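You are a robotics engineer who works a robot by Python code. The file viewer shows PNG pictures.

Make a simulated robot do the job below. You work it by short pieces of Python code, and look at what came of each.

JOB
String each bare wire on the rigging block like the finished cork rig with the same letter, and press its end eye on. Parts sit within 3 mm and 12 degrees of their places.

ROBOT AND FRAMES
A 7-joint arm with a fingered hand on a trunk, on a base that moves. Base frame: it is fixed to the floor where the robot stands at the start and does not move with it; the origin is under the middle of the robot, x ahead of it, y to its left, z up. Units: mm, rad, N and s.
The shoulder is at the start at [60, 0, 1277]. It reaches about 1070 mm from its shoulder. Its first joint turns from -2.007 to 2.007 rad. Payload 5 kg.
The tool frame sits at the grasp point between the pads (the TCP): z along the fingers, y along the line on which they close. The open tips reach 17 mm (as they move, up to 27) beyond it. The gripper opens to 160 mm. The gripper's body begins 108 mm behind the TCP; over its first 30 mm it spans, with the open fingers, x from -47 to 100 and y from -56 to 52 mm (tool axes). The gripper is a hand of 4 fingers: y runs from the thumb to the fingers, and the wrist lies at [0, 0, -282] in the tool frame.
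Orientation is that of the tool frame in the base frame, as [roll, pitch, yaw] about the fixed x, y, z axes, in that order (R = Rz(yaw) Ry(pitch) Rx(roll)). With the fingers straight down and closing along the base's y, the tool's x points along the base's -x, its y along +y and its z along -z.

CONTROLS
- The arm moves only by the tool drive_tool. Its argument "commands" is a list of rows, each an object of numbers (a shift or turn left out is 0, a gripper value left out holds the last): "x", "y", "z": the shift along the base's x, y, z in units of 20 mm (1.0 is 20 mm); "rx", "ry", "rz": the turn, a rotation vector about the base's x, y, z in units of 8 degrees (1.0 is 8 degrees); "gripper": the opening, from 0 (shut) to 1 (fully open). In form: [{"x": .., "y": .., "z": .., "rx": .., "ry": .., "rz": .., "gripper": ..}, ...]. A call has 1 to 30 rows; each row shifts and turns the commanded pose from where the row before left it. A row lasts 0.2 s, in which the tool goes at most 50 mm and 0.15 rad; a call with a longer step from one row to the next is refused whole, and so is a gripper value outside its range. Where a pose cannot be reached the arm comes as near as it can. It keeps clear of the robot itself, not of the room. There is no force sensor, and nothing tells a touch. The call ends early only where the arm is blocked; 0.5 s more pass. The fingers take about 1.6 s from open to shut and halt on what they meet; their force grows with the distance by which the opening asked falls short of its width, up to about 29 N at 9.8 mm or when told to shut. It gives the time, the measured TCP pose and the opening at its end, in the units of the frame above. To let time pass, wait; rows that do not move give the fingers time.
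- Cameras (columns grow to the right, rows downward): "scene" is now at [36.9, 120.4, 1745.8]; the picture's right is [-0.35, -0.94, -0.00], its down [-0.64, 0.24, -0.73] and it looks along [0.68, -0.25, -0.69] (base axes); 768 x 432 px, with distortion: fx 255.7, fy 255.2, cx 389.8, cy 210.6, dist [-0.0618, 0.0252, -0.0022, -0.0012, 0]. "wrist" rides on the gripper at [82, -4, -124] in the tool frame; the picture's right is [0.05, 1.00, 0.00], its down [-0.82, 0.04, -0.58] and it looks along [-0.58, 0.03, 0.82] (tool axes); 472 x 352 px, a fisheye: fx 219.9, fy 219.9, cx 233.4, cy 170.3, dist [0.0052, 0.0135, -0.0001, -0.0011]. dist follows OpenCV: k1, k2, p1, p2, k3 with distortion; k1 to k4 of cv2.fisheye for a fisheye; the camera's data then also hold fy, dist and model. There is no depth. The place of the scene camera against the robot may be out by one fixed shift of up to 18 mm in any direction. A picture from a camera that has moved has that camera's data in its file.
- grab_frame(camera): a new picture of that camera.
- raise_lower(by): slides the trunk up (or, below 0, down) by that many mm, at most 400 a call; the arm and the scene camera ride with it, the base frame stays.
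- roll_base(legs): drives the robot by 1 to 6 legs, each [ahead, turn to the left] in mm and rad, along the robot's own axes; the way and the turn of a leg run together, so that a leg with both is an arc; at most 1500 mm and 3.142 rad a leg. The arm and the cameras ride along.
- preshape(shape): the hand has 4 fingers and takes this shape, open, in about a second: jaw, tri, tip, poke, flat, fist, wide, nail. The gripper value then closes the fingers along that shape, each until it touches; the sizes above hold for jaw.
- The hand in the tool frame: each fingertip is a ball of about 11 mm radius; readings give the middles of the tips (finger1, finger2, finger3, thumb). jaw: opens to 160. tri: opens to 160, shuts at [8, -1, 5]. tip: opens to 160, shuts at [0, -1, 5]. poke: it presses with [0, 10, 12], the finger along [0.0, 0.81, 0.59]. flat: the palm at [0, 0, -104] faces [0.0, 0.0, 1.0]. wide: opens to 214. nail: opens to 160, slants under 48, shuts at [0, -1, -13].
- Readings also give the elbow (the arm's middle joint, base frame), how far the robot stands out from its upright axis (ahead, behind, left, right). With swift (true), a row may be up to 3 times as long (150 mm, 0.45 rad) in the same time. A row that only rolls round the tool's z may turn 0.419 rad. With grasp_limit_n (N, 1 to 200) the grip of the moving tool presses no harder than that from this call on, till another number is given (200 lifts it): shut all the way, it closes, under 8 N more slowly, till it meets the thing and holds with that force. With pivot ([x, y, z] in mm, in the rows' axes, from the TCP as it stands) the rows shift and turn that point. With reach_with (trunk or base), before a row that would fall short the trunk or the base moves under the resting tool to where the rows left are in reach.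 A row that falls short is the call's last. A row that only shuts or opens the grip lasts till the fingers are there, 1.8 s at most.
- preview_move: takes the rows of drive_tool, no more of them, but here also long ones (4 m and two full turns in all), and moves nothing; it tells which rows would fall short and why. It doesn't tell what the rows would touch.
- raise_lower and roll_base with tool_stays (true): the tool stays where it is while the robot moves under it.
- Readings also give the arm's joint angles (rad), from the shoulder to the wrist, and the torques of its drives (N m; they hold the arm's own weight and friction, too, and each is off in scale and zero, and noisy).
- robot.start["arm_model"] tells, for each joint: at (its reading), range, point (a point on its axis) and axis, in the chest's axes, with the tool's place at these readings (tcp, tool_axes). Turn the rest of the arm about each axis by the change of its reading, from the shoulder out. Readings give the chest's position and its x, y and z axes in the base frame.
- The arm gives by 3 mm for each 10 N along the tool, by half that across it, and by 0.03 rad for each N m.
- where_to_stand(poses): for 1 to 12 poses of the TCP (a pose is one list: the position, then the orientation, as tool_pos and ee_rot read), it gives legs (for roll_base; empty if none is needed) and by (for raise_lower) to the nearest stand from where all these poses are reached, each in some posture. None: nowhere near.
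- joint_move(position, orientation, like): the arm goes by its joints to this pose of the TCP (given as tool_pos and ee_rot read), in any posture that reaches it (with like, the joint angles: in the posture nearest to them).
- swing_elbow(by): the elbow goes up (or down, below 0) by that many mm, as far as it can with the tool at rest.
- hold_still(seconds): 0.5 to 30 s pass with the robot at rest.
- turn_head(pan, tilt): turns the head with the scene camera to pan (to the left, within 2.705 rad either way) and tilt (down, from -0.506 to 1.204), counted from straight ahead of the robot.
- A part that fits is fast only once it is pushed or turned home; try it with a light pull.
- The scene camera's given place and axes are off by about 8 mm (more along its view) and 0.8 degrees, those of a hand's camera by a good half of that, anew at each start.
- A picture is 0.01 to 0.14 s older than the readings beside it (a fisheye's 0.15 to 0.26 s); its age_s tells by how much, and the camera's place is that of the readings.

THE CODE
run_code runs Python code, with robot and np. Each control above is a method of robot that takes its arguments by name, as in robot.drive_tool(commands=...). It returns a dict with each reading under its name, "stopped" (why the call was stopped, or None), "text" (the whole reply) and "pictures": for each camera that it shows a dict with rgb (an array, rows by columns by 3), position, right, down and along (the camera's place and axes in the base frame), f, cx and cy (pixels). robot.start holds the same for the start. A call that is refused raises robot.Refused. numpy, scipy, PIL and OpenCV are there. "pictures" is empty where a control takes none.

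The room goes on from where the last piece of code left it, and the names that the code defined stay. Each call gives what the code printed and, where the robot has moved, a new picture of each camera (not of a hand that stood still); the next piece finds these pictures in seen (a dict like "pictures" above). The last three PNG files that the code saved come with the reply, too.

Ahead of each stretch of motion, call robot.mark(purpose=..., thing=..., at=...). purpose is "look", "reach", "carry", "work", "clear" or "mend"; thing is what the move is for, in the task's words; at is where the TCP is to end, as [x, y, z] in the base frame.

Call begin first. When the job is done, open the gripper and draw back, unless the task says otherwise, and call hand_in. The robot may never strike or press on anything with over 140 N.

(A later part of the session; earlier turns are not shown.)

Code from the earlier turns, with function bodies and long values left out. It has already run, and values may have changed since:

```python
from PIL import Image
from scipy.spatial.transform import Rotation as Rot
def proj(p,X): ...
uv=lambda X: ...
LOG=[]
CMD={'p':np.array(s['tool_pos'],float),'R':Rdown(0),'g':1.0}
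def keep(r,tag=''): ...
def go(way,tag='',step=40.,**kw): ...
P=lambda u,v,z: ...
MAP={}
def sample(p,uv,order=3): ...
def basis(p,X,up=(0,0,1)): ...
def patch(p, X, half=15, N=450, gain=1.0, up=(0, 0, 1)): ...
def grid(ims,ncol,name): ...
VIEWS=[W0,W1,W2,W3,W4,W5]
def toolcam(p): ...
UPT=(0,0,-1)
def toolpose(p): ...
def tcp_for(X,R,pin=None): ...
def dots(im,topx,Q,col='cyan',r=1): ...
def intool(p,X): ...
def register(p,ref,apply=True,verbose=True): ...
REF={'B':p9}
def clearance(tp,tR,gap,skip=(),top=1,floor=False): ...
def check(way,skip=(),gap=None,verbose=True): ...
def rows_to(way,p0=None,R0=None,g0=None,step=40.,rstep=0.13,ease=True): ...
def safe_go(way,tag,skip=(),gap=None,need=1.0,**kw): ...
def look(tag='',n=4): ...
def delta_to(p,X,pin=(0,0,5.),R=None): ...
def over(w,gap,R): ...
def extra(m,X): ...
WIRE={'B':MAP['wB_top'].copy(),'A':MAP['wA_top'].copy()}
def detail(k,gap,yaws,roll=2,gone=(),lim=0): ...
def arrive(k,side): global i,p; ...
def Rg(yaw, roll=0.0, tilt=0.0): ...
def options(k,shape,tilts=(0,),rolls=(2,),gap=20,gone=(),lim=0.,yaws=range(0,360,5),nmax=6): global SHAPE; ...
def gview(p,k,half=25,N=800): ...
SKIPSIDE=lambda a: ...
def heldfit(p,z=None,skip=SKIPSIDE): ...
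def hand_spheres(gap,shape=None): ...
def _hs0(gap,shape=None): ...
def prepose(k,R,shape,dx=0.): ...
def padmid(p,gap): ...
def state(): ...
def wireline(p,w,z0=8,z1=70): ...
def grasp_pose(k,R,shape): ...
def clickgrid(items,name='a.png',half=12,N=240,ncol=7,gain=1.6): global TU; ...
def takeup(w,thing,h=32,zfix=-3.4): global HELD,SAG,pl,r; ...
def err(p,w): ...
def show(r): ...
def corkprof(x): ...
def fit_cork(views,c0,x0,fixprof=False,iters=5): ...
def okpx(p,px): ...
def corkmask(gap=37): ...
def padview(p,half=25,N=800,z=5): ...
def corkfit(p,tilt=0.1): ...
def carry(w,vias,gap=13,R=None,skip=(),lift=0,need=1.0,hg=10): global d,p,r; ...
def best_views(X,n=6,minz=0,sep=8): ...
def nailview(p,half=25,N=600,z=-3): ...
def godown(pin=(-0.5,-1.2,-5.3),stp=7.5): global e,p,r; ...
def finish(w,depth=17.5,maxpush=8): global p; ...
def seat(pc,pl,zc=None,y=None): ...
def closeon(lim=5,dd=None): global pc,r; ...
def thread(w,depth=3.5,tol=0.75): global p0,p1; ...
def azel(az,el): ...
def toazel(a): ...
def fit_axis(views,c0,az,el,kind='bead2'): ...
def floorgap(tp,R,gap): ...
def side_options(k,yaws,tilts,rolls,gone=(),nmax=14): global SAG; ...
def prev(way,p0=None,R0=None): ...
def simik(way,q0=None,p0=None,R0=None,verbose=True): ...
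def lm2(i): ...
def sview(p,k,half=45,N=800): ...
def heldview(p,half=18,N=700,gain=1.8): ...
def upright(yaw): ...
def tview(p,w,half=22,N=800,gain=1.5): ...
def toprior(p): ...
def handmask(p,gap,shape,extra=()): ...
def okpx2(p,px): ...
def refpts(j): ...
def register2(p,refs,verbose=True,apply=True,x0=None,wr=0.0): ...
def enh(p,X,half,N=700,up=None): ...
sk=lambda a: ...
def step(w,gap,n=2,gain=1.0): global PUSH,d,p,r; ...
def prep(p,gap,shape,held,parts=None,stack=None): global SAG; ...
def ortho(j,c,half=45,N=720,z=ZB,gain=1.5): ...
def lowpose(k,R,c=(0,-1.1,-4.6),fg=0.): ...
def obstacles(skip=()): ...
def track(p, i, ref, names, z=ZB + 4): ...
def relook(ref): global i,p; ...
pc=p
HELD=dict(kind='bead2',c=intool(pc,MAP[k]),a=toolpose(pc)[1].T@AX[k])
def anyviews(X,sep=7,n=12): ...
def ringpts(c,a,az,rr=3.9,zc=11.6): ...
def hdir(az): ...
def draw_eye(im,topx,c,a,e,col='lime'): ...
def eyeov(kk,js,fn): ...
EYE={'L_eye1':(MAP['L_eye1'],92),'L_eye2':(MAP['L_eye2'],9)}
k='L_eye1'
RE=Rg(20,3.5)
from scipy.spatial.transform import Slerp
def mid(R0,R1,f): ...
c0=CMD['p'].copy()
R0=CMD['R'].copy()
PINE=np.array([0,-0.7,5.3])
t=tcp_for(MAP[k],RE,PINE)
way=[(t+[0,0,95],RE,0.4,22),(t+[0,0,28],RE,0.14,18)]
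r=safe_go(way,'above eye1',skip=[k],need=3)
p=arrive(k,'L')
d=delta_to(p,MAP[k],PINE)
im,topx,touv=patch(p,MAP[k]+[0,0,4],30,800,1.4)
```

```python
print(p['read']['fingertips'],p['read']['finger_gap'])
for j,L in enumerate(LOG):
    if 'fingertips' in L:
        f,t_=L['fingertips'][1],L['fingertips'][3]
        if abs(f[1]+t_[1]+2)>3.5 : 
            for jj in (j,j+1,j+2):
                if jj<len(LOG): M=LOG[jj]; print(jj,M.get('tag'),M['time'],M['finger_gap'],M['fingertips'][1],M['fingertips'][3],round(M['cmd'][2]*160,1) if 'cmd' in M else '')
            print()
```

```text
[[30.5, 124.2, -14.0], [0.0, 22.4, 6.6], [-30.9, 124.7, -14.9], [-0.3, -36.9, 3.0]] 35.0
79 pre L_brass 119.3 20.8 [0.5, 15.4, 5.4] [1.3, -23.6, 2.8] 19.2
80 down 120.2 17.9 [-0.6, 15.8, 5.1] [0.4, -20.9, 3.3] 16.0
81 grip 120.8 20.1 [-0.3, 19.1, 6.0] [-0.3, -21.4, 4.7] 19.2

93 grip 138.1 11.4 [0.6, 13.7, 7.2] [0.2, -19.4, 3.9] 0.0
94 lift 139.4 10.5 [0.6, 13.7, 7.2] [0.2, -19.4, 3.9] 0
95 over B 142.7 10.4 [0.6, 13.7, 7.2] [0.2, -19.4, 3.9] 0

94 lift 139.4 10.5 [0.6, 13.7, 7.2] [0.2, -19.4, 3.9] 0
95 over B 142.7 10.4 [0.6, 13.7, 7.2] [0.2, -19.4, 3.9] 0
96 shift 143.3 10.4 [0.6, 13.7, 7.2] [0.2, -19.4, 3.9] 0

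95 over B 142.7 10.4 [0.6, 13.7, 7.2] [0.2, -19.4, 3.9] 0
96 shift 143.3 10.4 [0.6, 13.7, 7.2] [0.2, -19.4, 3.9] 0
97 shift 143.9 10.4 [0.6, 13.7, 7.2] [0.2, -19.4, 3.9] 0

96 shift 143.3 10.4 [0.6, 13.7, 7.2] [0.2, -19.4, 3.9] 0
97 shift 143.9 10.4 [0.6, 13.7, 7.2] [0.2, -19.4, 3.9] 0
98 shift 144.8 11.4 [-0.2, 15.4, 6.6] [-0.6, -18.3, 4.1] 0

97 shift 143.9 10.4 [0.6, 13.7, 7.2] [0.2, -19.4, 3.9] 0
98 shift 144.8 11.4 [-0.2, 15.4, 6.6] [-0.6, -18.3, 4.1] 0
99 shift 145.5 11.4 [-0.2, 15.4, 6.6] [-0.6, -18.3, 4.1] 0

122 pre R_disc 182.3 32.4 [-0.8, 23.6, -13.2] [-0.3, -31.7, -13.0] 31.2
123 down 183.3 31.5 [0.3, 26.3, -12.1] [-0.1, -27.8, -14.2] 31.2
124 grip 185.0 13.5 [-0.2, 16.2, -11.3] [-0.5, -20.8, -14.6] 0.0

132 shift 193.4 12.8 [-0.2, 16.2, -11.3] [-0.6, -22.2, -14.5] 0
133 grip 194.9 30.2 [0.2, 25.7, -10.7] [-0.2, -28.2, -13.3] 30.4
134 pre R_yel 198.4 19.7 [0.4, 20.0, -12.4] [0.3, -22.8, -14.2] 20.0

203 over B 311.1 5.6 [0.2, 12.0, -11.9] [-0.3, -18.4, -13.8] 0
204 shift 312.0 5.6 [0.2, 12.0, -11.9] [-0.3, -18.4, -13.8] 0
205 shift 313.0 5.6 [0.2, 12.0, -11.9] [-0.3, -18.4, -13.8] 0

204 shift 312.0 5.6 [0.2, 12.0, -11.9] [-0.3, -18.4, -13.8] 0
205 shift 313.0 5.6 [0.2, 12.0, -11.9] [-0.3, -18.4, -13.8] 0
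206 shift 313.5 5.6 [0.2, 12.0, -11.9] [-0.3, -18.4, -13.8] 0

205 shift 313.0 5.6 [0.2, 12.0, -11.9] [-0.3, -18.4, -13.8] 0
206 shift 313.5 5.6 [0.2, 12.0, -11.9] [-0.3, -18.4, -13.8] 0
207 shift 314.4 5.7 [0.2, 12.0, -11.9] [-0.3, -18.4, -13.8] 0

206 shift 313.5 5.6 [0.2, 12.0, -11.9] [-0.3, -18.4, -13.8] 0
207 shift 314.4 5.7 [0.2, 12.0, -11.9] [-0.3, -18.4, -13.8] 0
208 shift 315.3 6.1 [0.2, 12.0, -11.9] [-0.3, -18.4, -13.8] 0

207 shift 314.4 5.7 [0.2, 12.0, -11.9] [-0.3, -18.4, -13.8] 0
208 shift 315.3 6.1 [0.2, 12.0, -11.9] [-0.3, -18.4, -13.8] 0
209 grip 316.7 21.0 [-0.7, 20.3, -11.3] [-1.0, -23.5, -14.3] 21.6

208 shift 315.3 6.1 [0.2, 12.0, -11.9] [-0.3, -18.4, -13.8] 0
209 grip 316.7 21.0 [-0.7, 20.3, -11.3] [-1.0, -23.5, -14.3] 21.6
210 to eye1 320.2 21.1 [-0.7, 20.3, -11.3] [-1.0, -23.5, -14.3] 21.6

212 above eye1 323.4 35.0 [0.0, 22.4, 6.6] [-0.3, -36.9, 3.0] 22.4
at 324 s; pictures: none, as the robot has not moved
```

```python
dd=d+[0,0,0.3]
r=go([(CMD['p']+dd*0.4,None,0.11,6),(CMD['p']+dd,None,0.11,6)],'down')
p=arrive(k,'L'); state(); d=delta_to(p,MAP[k],PINE)
im,topx,touv=patch(p,MAP[k]+[0,0,4],25,800,1.6)
for kk in EYE: draw_eye(im,topx,MAP[kk],[0,0,1.],hdir(EYE[kk][1]))
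im.save('a.png'); padview(p,25).save('b.png')
```

```text
t 324.9 gap 17.1 stopped None log 213
view 191 meas-cmd [ 2.2 -0.3  0.9] [ 1.3  2.9 -4.7]
191 pnp n 0 22 true-cmd [ 1.78 -0.17  4.33] sdz 0.22 rms None 0.23
tcp [ 534.3 -290.8  852.6] tq [-27.98, -8.48, -1.85, 0.34] tips [0.3, 19.0, 5.7] [0.1, -21.8, 5.1]
part in tool [ 1.2  -0.6   7.62] move [-1.22  0.04 -2.31]
at 325 s; pictures: scene, wrist, a.png, b.png
```

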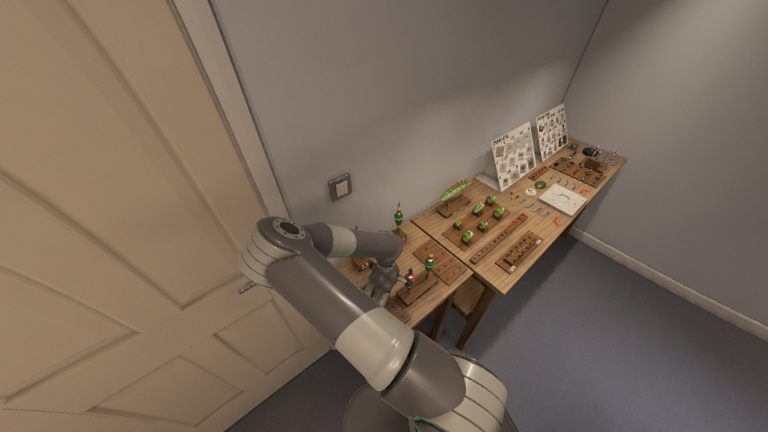

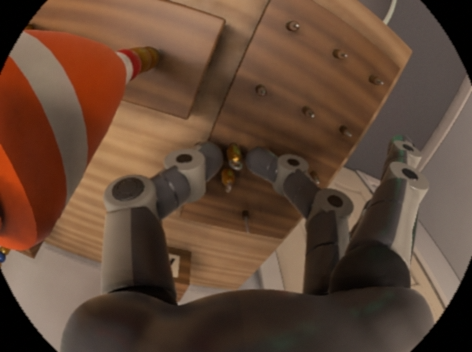

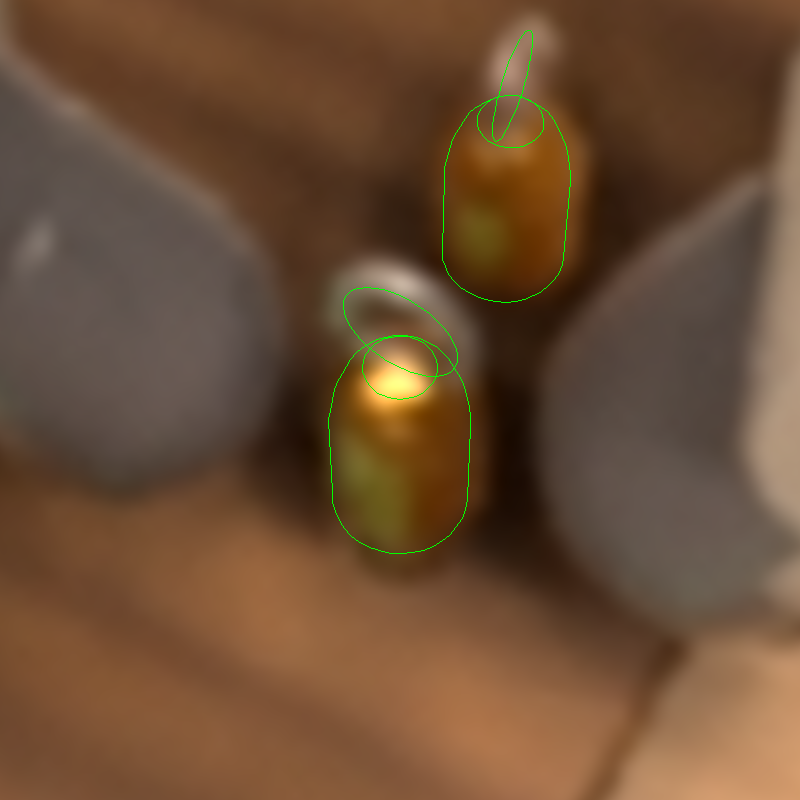

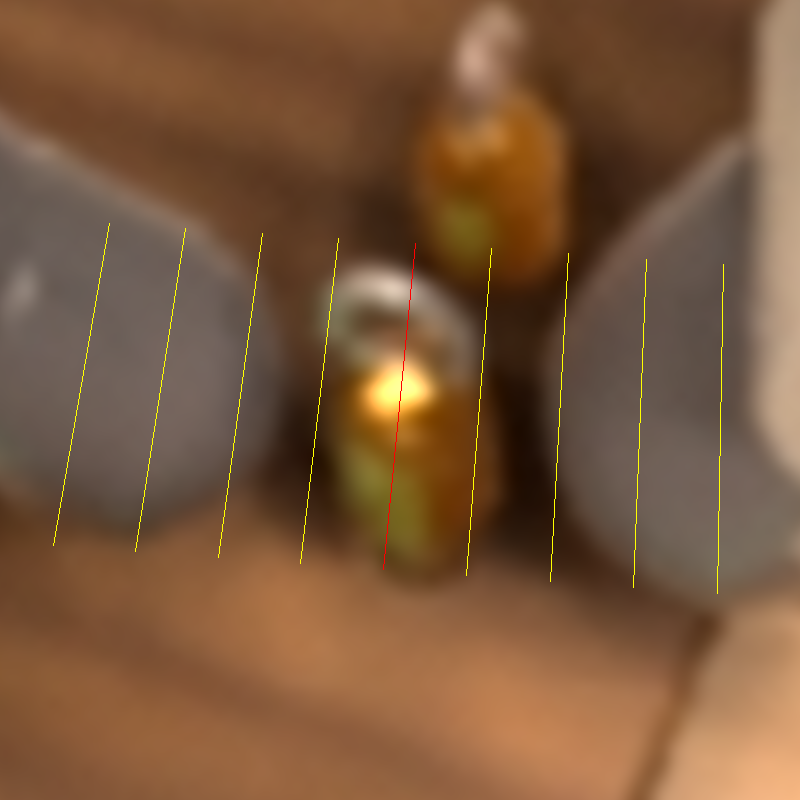

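```python
closeon(7,np.array([-1.0,-0.2,-1.7]))
print(r['fingertips'],r['finger_gap'])
print('in tool',intool(pc,MAP[k]).round(2))
im,topx,touv=patch(pc,MAP[k]+[0,0,4],20,800,1.7); draw_eye(im,topx,MAP[k],[0,0,1.],hdir(EYE[k][1])); im.save('a.png')
patch(pc,MAP[k]+[0,0,4],20,800,1.7)[0].save('b.png')
```

```text
t 326.4 gap 7.1 stopped None log 214
view 192 meas-cmd [ 1.6 -0.4  0.8] [-1.1  2.  -4.8]
192 pnp n 0 17 true-cmd [ 1.68 -0.25  3.51] sdz 0.25 rms None 0.16
tcp [ 533.1 -291.1  850.1] [-28.01, -8.09, -2.18, 0.21]
[[29.4, 113.9, -6.2], [0.3, 12.8, 6.0], [-29.8, 113.9, -5.8], [0.1, -15.6, 3.6]] 7.1
in tool [ 0.06 -0.34  5.11]
at 326 s; pictures: scene, wrist, a.png, b.png
```

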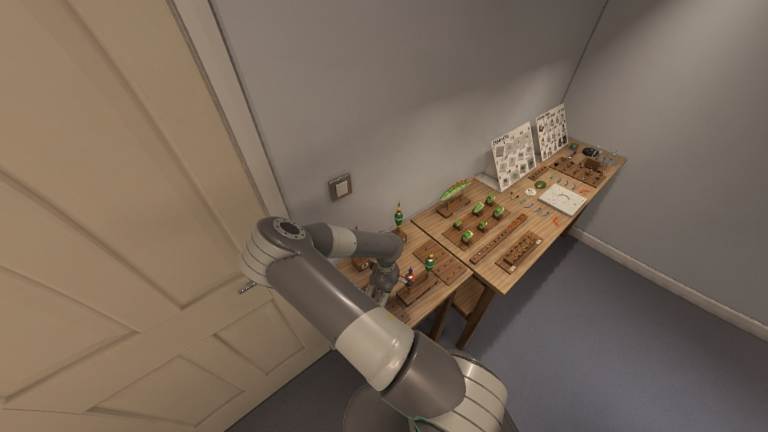

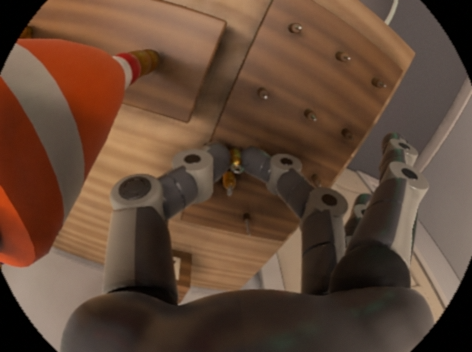

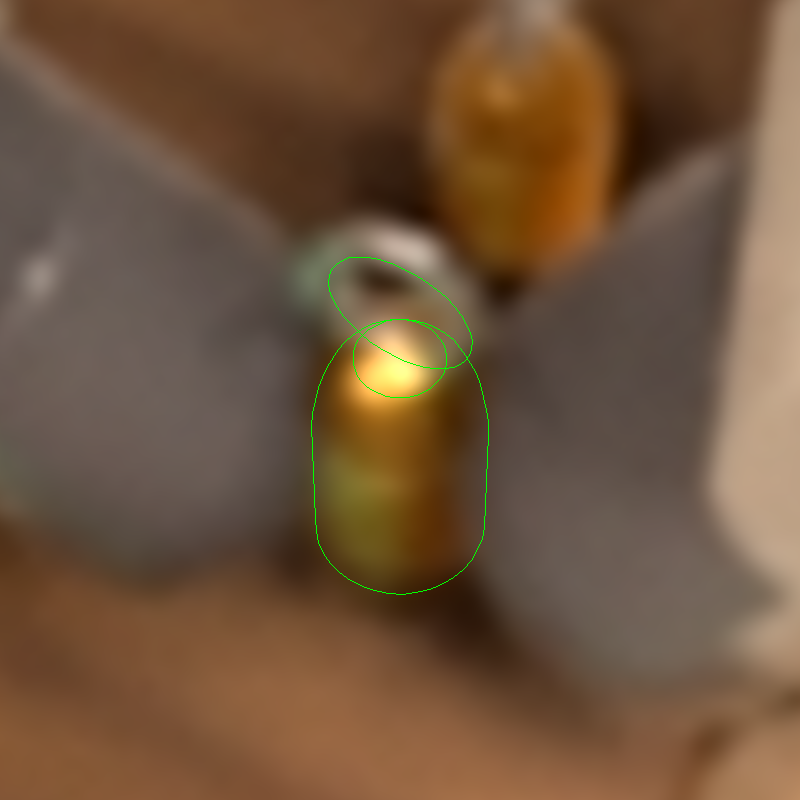

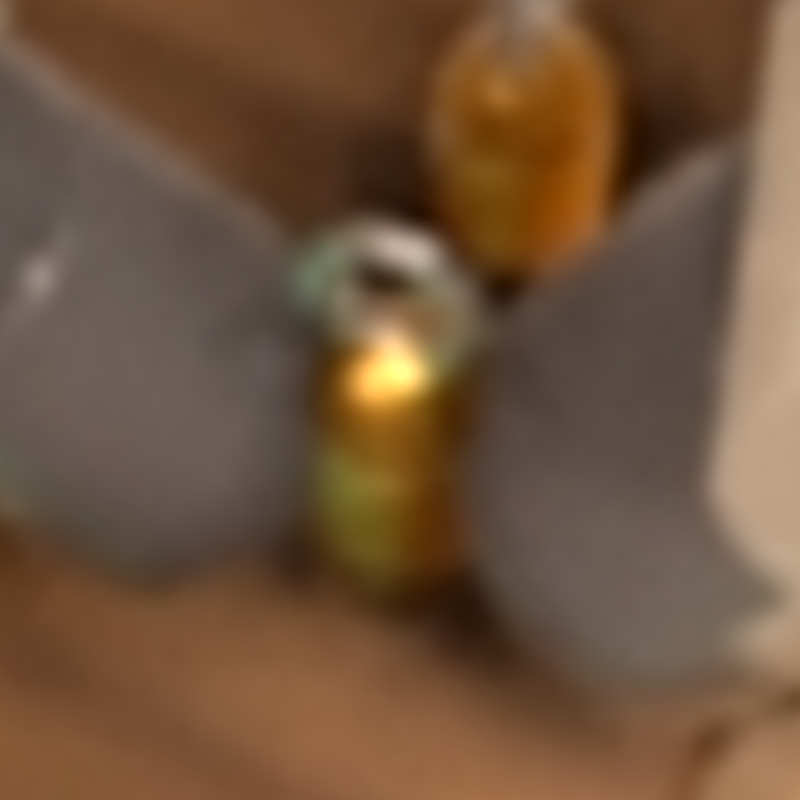

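```python
takeup('A','end eye on wire A',h=34)
def eyeview(pp,c=None,a=None,e=None,half=16,N=700,gain=1.7,draw=True):
    c=HELD['c'] if c is None else c; a=HELD['a'] if a is None else a; e=HELD['e'] if e is None else e
    q=toolcam(pp); im,topx,touv=patch(q,HELD['c'],half,N,gain,up=UPT)
    if draw: draw_eye(im,topx,c,a,e)
    return im
HELD['e']=toolpose(pc)[1].T@hdir(EYE[k][1])
pl=look(n=12)
grid([eyeview(pl),eyeview(pl,draw=False)],2,'a.png')
```

```text
{'kind': 'eye', 'c': array([ 0.064, -0.336,  5.111]), 'a': array([ 0.002,  0.06 , -0.998])}
t 327.9 gap 7.1 stopped None log 215
view 193 meas-cmd [1.2 0.1 1.5] [ 0.9  1.8 -5.1]
view 194 meas-cmd [1.2 0.1 1.5] [ 0.9  1.8 -5.1]
at 328 s; pictures: scene, wrist, a.png
```

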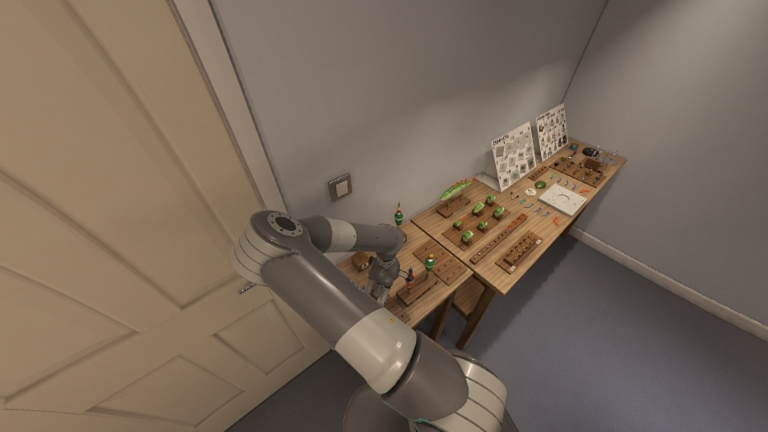

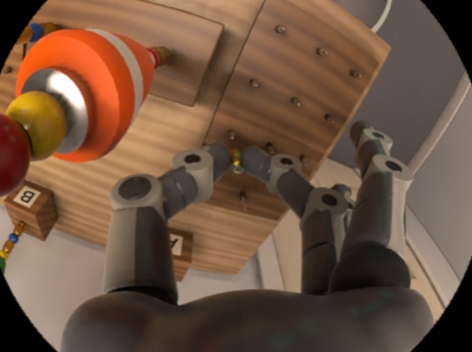

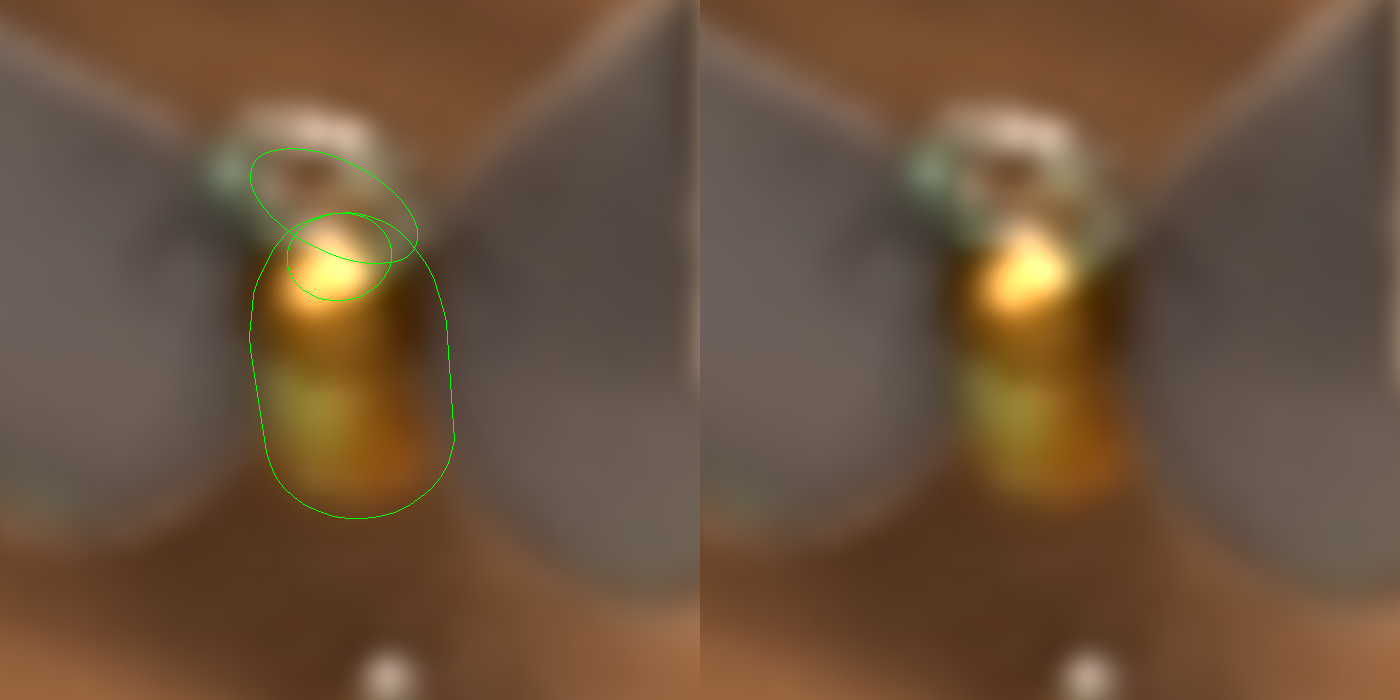

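```python
HELD['c']=np.array([-0.5,0.3,5.0])
c0=CMD['p'].copy()
t=over('A',14,RE)
vias=[(c0+[0,0,110],None,0,30),(c0+[0,0,168]+P(-8,-14,0),None,0,32)]
print(uv(c0),uv(t))
carry('A',vias,gap=14,R=RE,skip=[],need=5,hg=9)
p2=look(n=12); register(p2,REF['A']); p=p2; d=err(p,'A')
im,corr=tview(p,'A',half=20,N=900,gain=1.4); im.save('a.png')
grid([eyeview(p,gain=1.4),eyeview(p,draw=False,gain=1.4)],2,'b.png')
```

```text
[ 576.863 -185.123  880.607] [ 530.246 -262.248 1053.395]
clear [(15.2, 'stackA', 'cam'), (51.8, 'wireA', 'thumb'), (20.5, 'wireA', 'thumb'), (14.1, 'wireA', 'thumb')]
t 330.6 gap 7.1 stopped None log 216
view 195 meas-cmd [0.9 0.2 1.1] [ 1.8  2.8 -5.5]
reg n 9719 corr 0.94 true-cmd [ 0.533 -1.143  2.19 ] [ 0.003  0.001 -0.005]
wire-bore [ -0.52   1.31 -13.99] tool [ 0.3   0.47 14.05]
view 196 meas-cmd [0.9 0.2 1.1] [ 1.8  2.8 -5.5]
reg n 9719 corr 0.94 true-cmd [ 0.525 -1.181  2.212] [ 0.003  0.001 -0.005]
wire-bore [ -0.52   1.34 -14.01] tool [ 0.28  0.51 14.08]
gap 14.01 goal px [470. 619.] wire px [441. 623.]
at 331 s; pictures: scene, wrist, a.png, b.png
```

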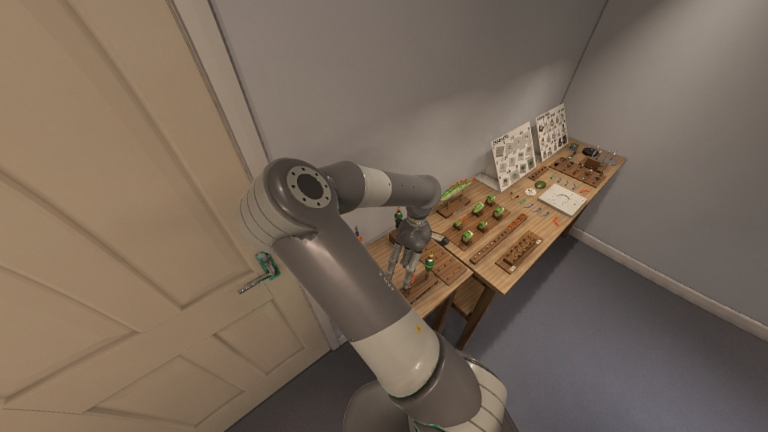

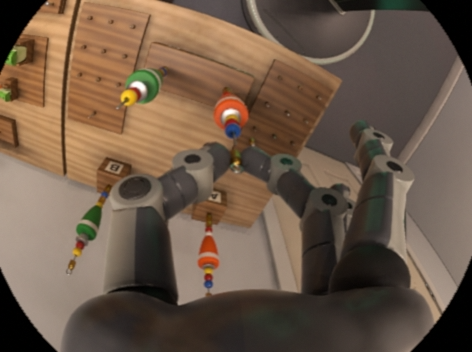

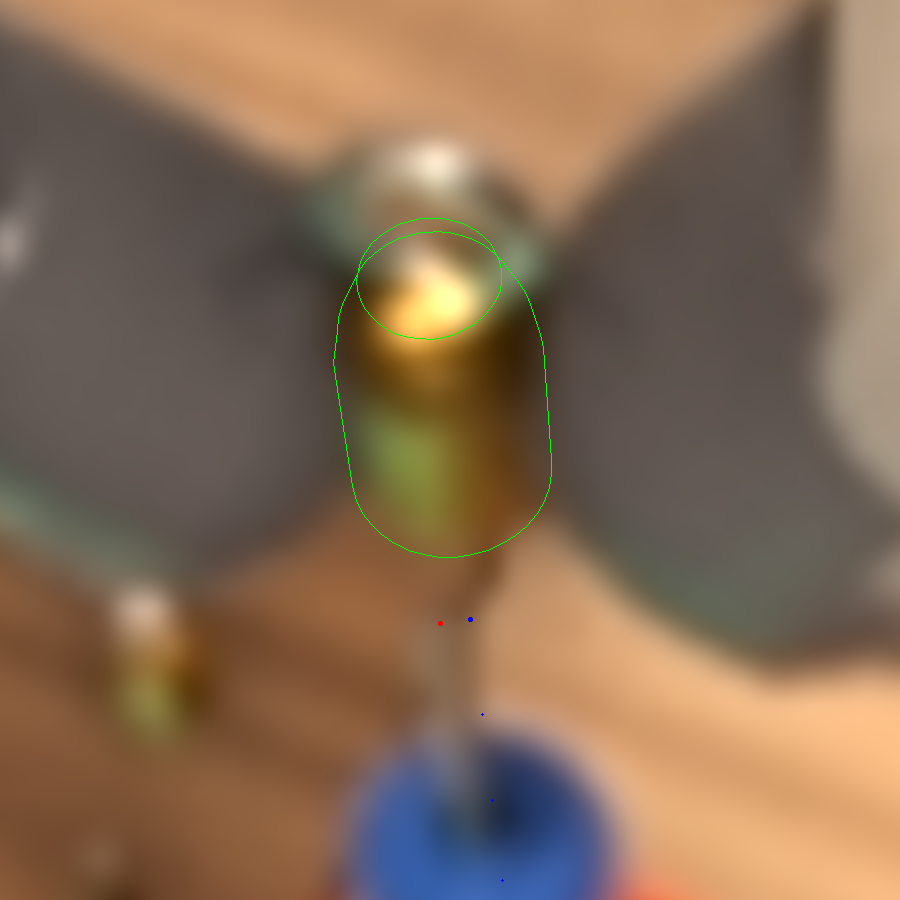

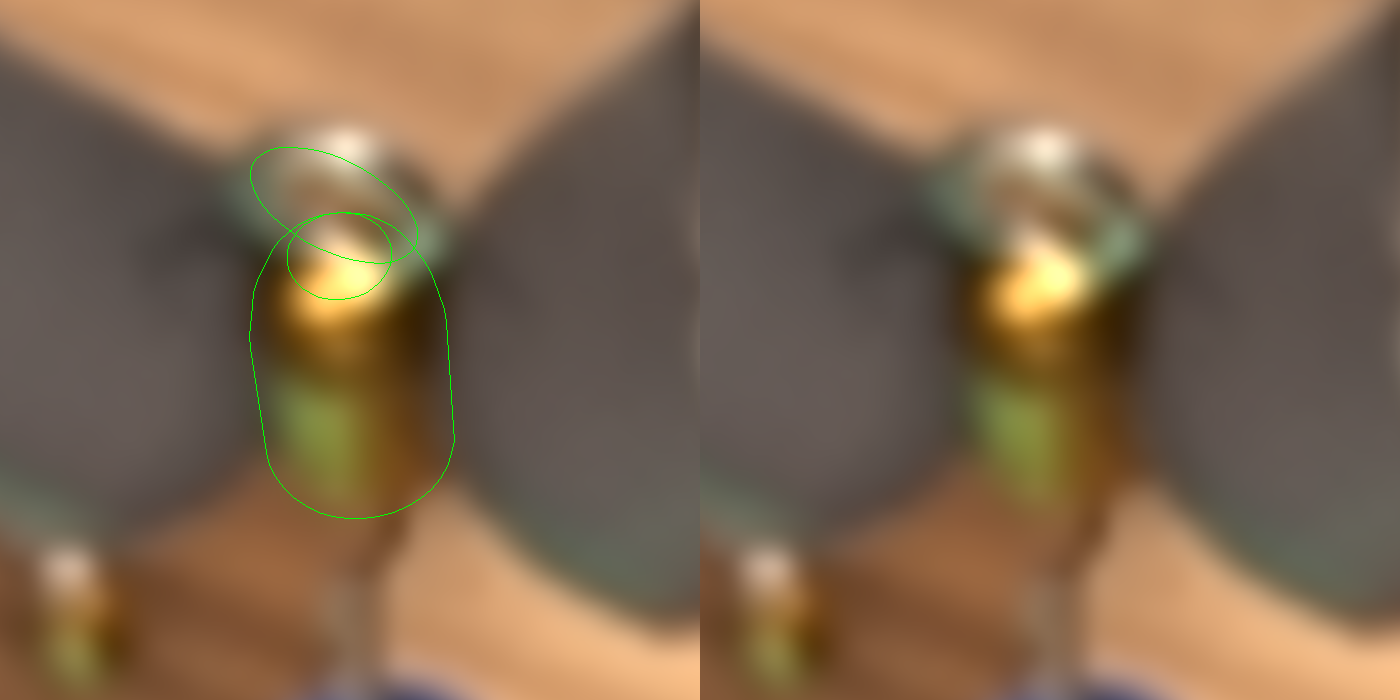

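```python
def chan(pp,X,half,N=500):
    q=toolcam(pp); d_,D,e1,e2=basis(q,np.array(X,float),UPT); g=(np.arange(N)+.5)/N*2*half-half
    Q=np.array(X)+g[None,:,None]*e1-g[:,None,None]*e2; return sample(q,proj(q,Q.reshape(-1,3))).reshape(N,N,3)
def norm8(b,lo=1,hi=99):
    l,h=np.percentile(b,[lo,hi]); return Image.fromarray(np.clip((b-l)/(h-l)*255,0,255).astype(np.uint8)).convert('RGB')
def eyeenh(views,c,a,e,half=13,N=480,off=4,extra=None):
    ims=[]; X=np.array(HELD['c'])+[0,0,off]
    for pp in views:
        A_=chan(pp,X,half,N); _,topx,_=patch(toolcam(pp),X,half,N,1,up=UPT)
        for im in (Image.fromarray(np.clip(A_*2,0,255).astype(np.uint8)),norm8(np.log(A_[...,2]+4)-np.log(A_[...,1]+4),1,90),norm8(np.log(A_@[.3,.55,.15]+4),1,95)):
            draw_eye(im,topx,c,a,e,col='red')
            if extra is not None: dots(im,topx,extra(pp),'blue',2)
            ims.append(im)
    return ims
a1=np.array([0.0,0.025,-1]); a1/=np.linalg.norm(a1)
grid(eyeenh([VIEWS[194],VIEWS[196]],np.array([-0.5,0.5,5.0]),a1,HELD['e'],extra=lambda pp:[intool(pp,WIRE['A']-[0,0,h_]) for h_ in (0,5,10)]),3,'a.png')
```

```text
at 331 s; pictures: a.png
```

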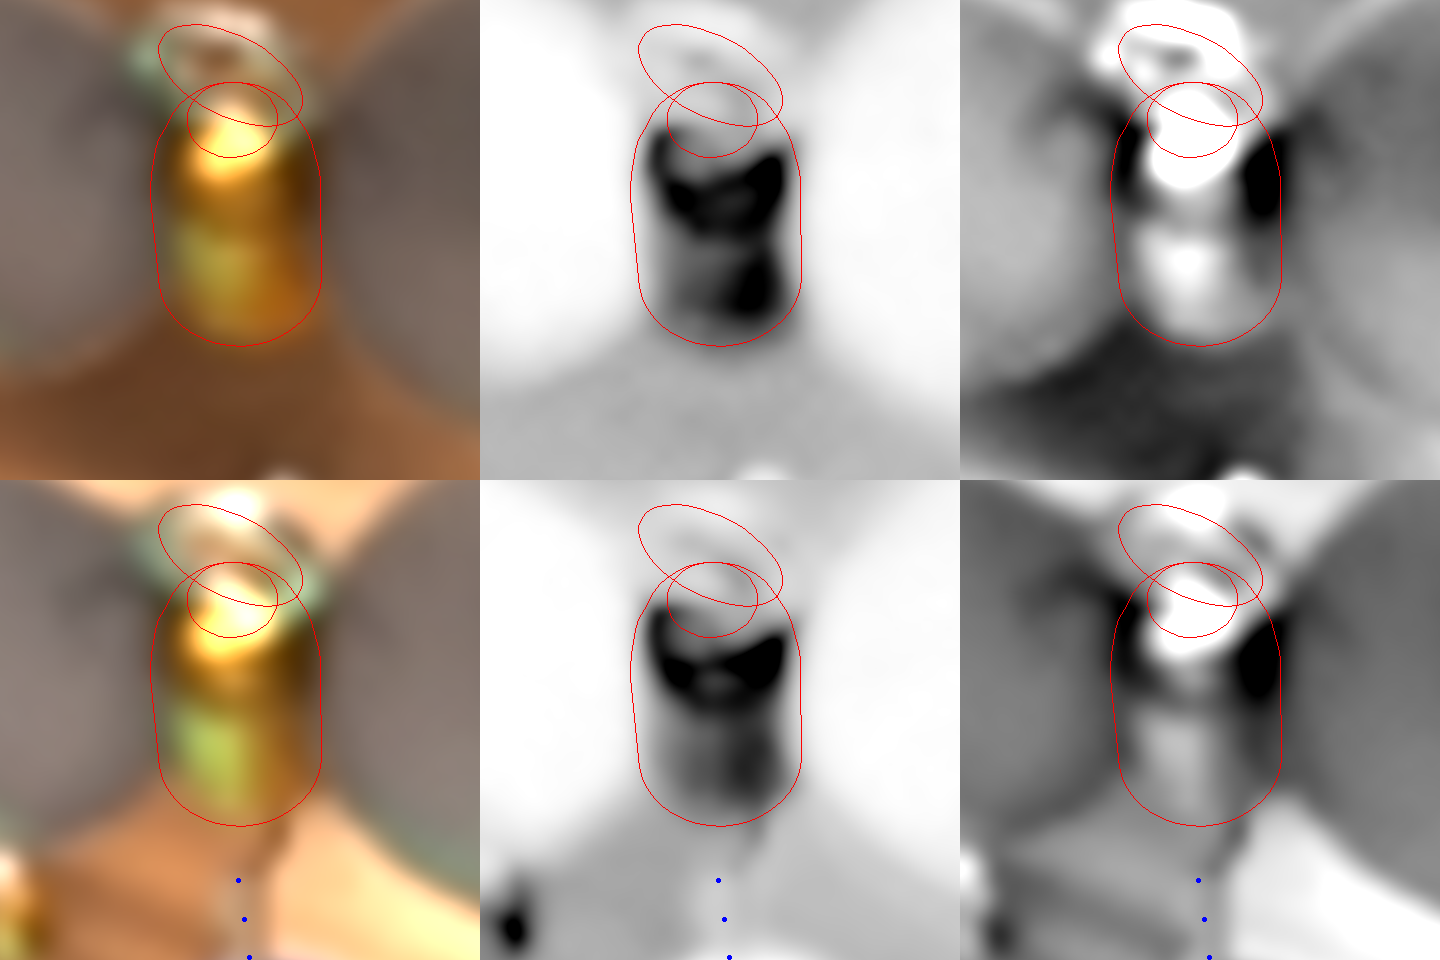

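```python
HELD['c']=np.array([-0.45,0.4,5.0]); HELD['a']=np.array([0,0.035,-1.])/np.hypot(1,.035)
d=err(p,'A')
robot.mark(purpose='work',thing='press end eye on wire A',at=list(CMD['p']+d+[0,0,-13]))
p=step('A',3.2,gain=0.85)
wx=lambda w:(lambda pp:[intool(pp,WIRE[w]-[0,0,h_]) for h_ in (0,5,10,15,20)])
grid(eyeenh([p],HELD['c'],HELD['a'],HELD['e'],half=16,off=7,extra=wx('A')),3,'a.png')
```

```text
wire-bore [ -0.41   1.06 -14.02] tool [ 0.22  0.21 14.07]
t 331.2 gap 7.1 stopped None log 217
view 197 meas-cmd [ 1.5 -1.4  1.6] [ 1.2  2.4 -5.3]
wire-bore [-0.48  0.73 -5.65] tool [0.35 0.44 5.69]
push change -7.3 N
at 331 s; pictures: scene, wrist, a.png
```

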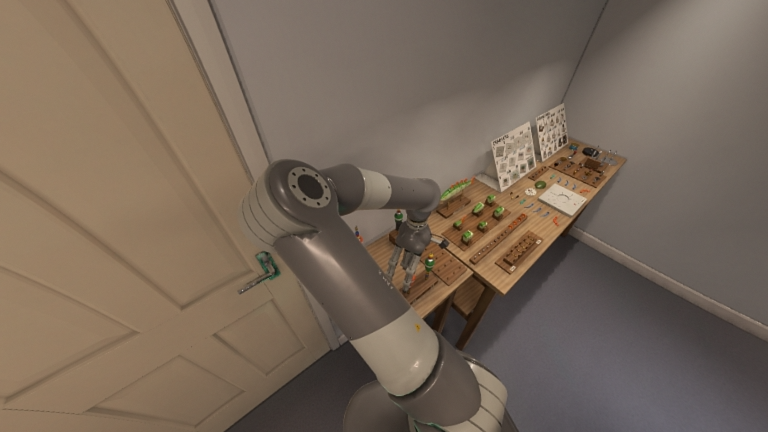

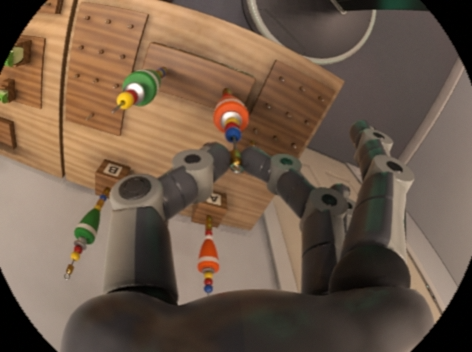

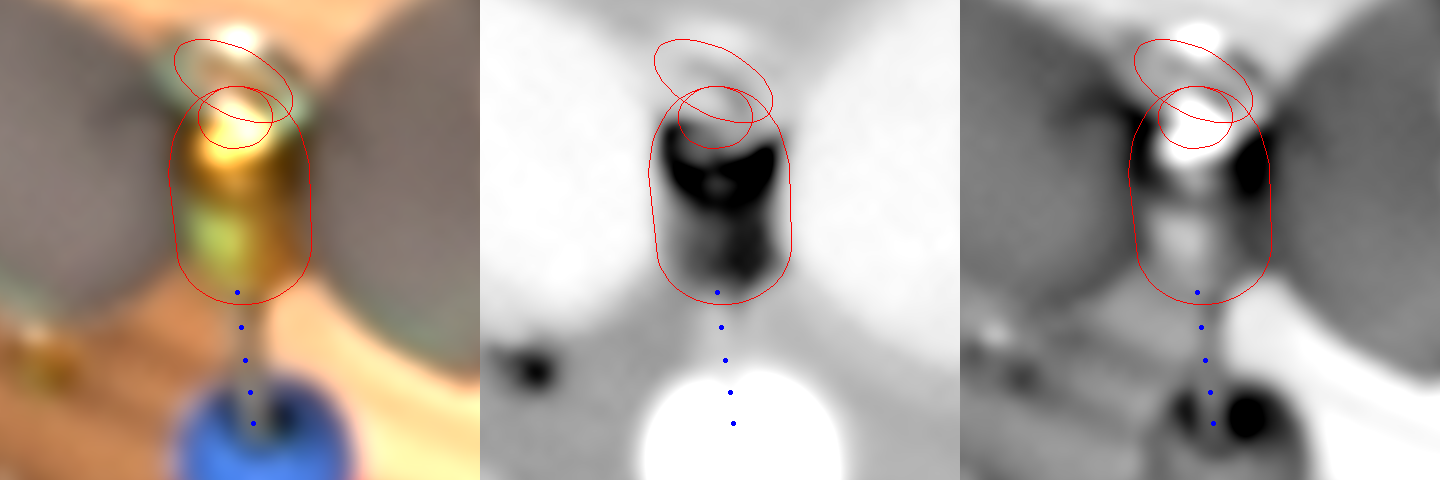

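```python
p=step('A',2.2,n=1,gain=0.6); p0=p; ims=eyeenh([p],HELD['c'],HELD['a'],HELD['e'],half=16,off=7,extra=wx('A'))
if np.hypot(d[0],d[1])<0.6:
    p=step('A',-2.5,n=3,gain=0.4); ims+=eyeenh([p],HELD['c'],HELD['a'],HELD['e'],half=16,off=7,extra=wx('A'))
grid(ims,3,'a.png'); print(r['joint torques'],(toolpose(p)[0]-CMD['p']).round(2))
```

```text
t 331.8 gap 7.1 stopped None log 218
view 198 meas-cmd [ 0.5 -0.1  1.6] [ 1.1  2.7 -5.2]
wire-bore [-0.03 -0.31 -0.15] tool [ 0.08 -0.31  0.13]
push change 2.4 N
t 332.7 gap 7.1 stopped None log 219
view 199 meas-cmd [0.8 0.8 0.9] [ 1.4  2.6 -5.1]
wire-bore [-0.01 -0.86  2.58] tool [ 0.15 -0.68 -2.63]
push change 1.4 N
[0.27, -22.29, -8.91, -4.56, 0.35, -0.05, 0.08] [ 0.76 -0.45  2.53]
at 333 s; pictures: scene, wrist, a.png
```

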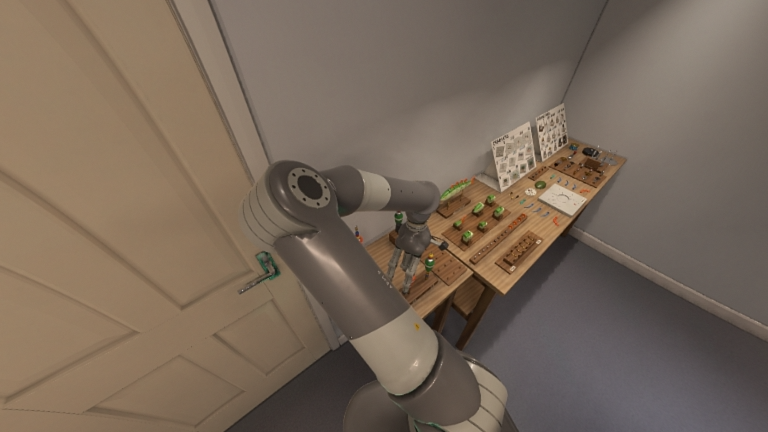

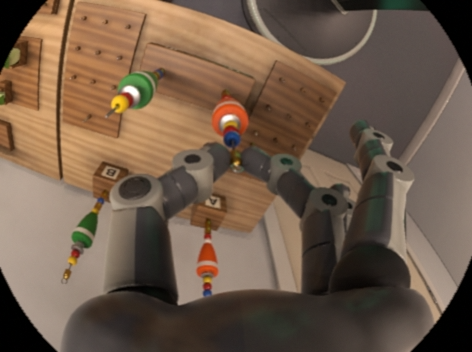

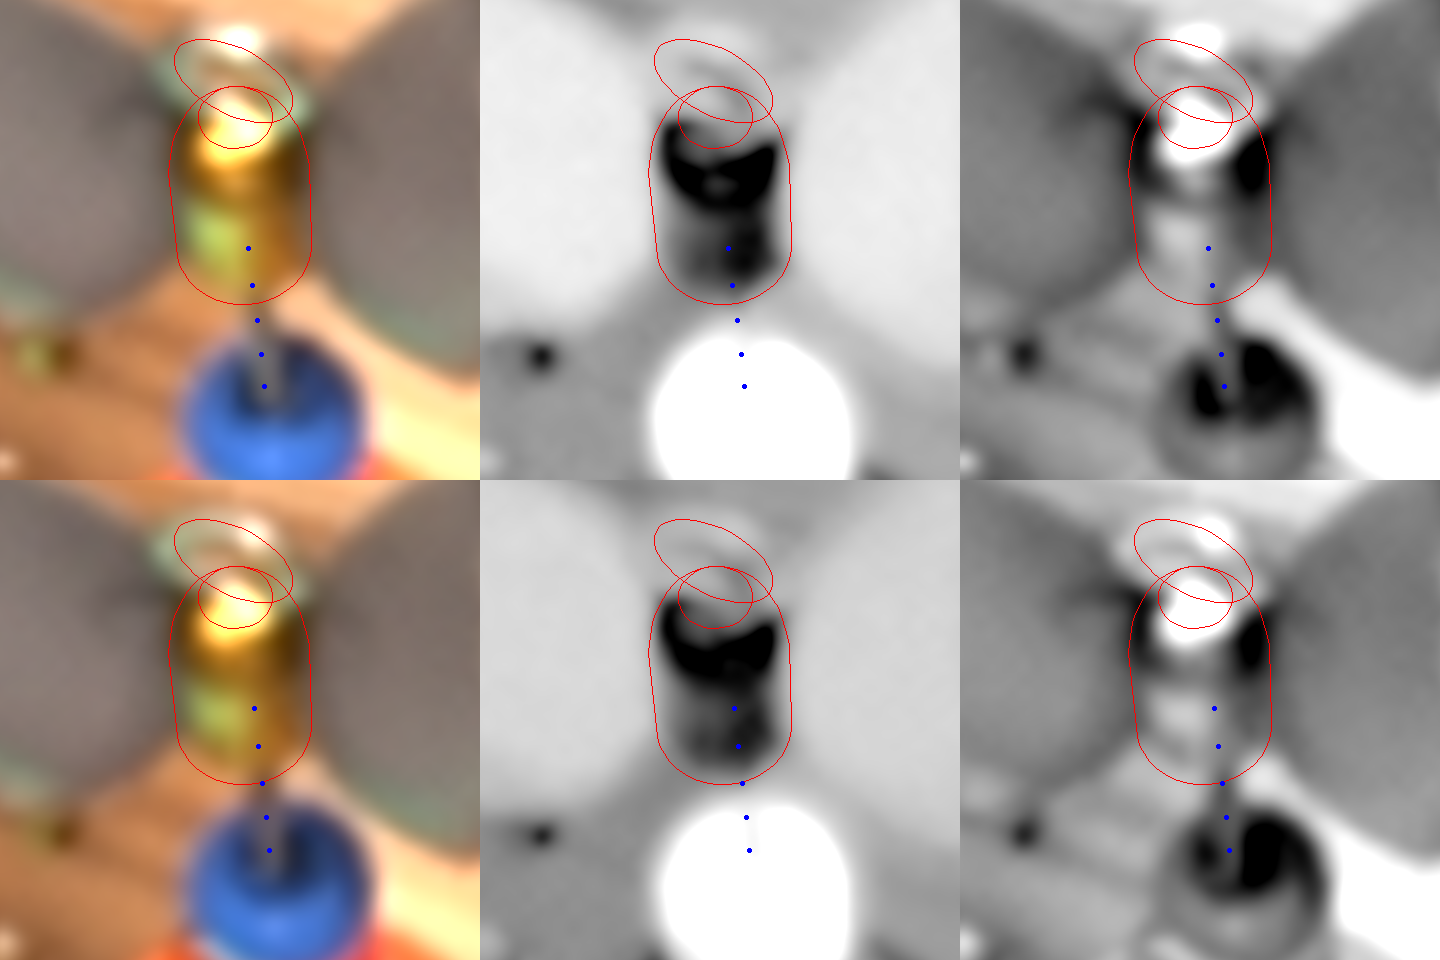

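```python
p=step('A',-7.5,n=3,gain=0.7)
grid(eyeenh([p],HELD['c'],HELD['a'],HELD['e'],half=16,off=7,extra=wx('A')),3,'a.png'); print(r['joint torques'],(toolpose(p)[0]-CMD['p']).round(2),r['fingertips'])
```

```text
t 333.5 gap 7.2 stopped None log 220
view 200 meas-cmd [0.6 0.6 2.1] [ 3.5  0.7 -6.1]
wire-bore [-0.19 -0.46  6.31] tool [ 0.26 -0.02 -6.32]
push change 0.9 N
[-0.14, -22.22, -8.37, -4.49, 0.42, -0.37, 0.06] [ 0.95 -0.26  3.72] [[29.7, 94.7, 4.8], [0.3, 12.8, 6.0], [-30.1, 93.9, 4.8], [0.5, -14.8, 2.7]]
at 334 s; pictures: scene, wrist, a.png
```

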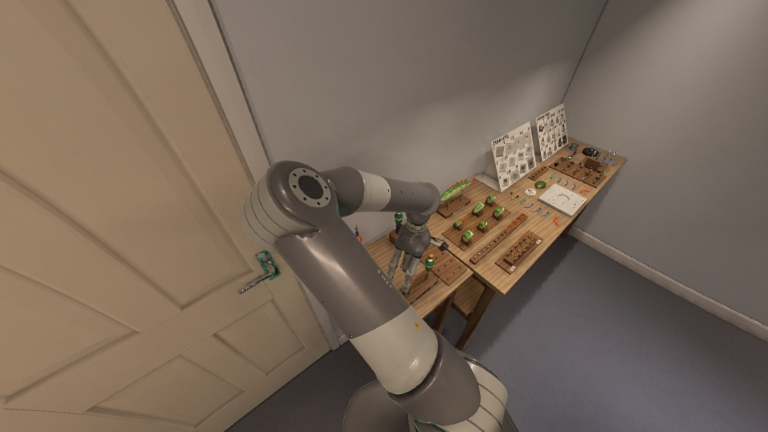

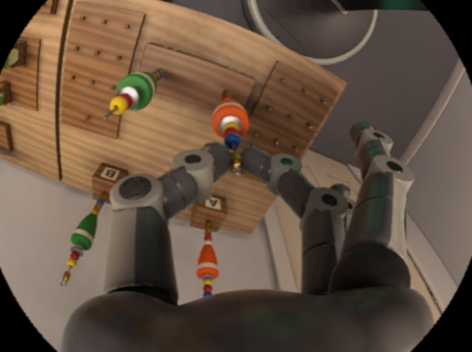

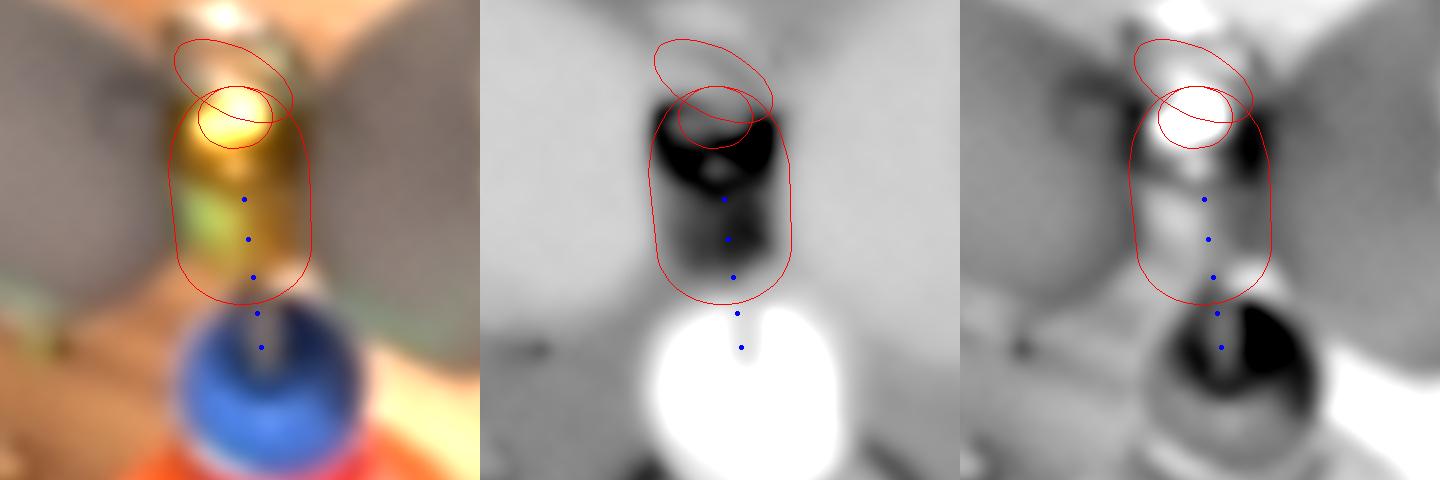

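```python
p=look(n=16); register(p,REF['A']); d=err(p,'A')
ims=[]
for pp in (VIEWS[198],VIEWS[199],p):
    q=toolcam(pp); im,topx,touv=patch(q,[0,0,8],17,500,1.6,up=UPT); dots(im,topx,wx('A')(pp),'blue',1); ims.append(im)
for pp in (VIEWS[198],VIEWS[199],p):
    A_=chan(pp,[0,0,8],17,500); ims.append(norm8(np.log(A_[...,2]+4)-np.log(A_[...,0]+4),1,85))
grid(ims,3,'a.png')
for j in range(216,221): print(LOG[j]['joint torques'],LOG[j]['tool_pos'],LOG[j]['cmd'][0].round(1))
```

```text
view 201 meas-cmd [0.6 0.6 2.1] [ 3.5  0.7 -6.1]
reg n 9441 corr 0.94 true-cmd [ 0.964 -0.268  3.733] [ 0.002  0.    -0.006]
wire-bore [-0.21 -0.45  6.3 ] tool [ 0.28 -0.01 -6.31]
[0.42, -22.02, -8.09, -5.58, 0.27, -0.03, 0.16] [472.1, -357.6, 1055.4] [ 471.1 -357.7 1053.4]
[-0.38, -23.41, -9.01, -4.47, 0.32, -0.07, 0.05] [473.2, -357.8, 1043.9] [ 470.8 -356.8 1042.6]
[0.08, -23.18, -8.63, -5.17, 0.33, -0.11, 0.05] [470.7, -356.5, 1040.1] [ 470.5 -356.4 1039.1]
[0.27, -22.29, -8.91, -4.56, 0.35, -0.05, 0.08] [470.8, -355.8, 1037.4] [ 470.5 -356.5 1036.5]
[-0.14, -22.22, -8.37, -4.49, 0.42, -0.37, 0.06] [471.1, -356.4, 1033.4] [ 470.5 -357.1 1031.6]
at 334 s; pictures: a.png
```

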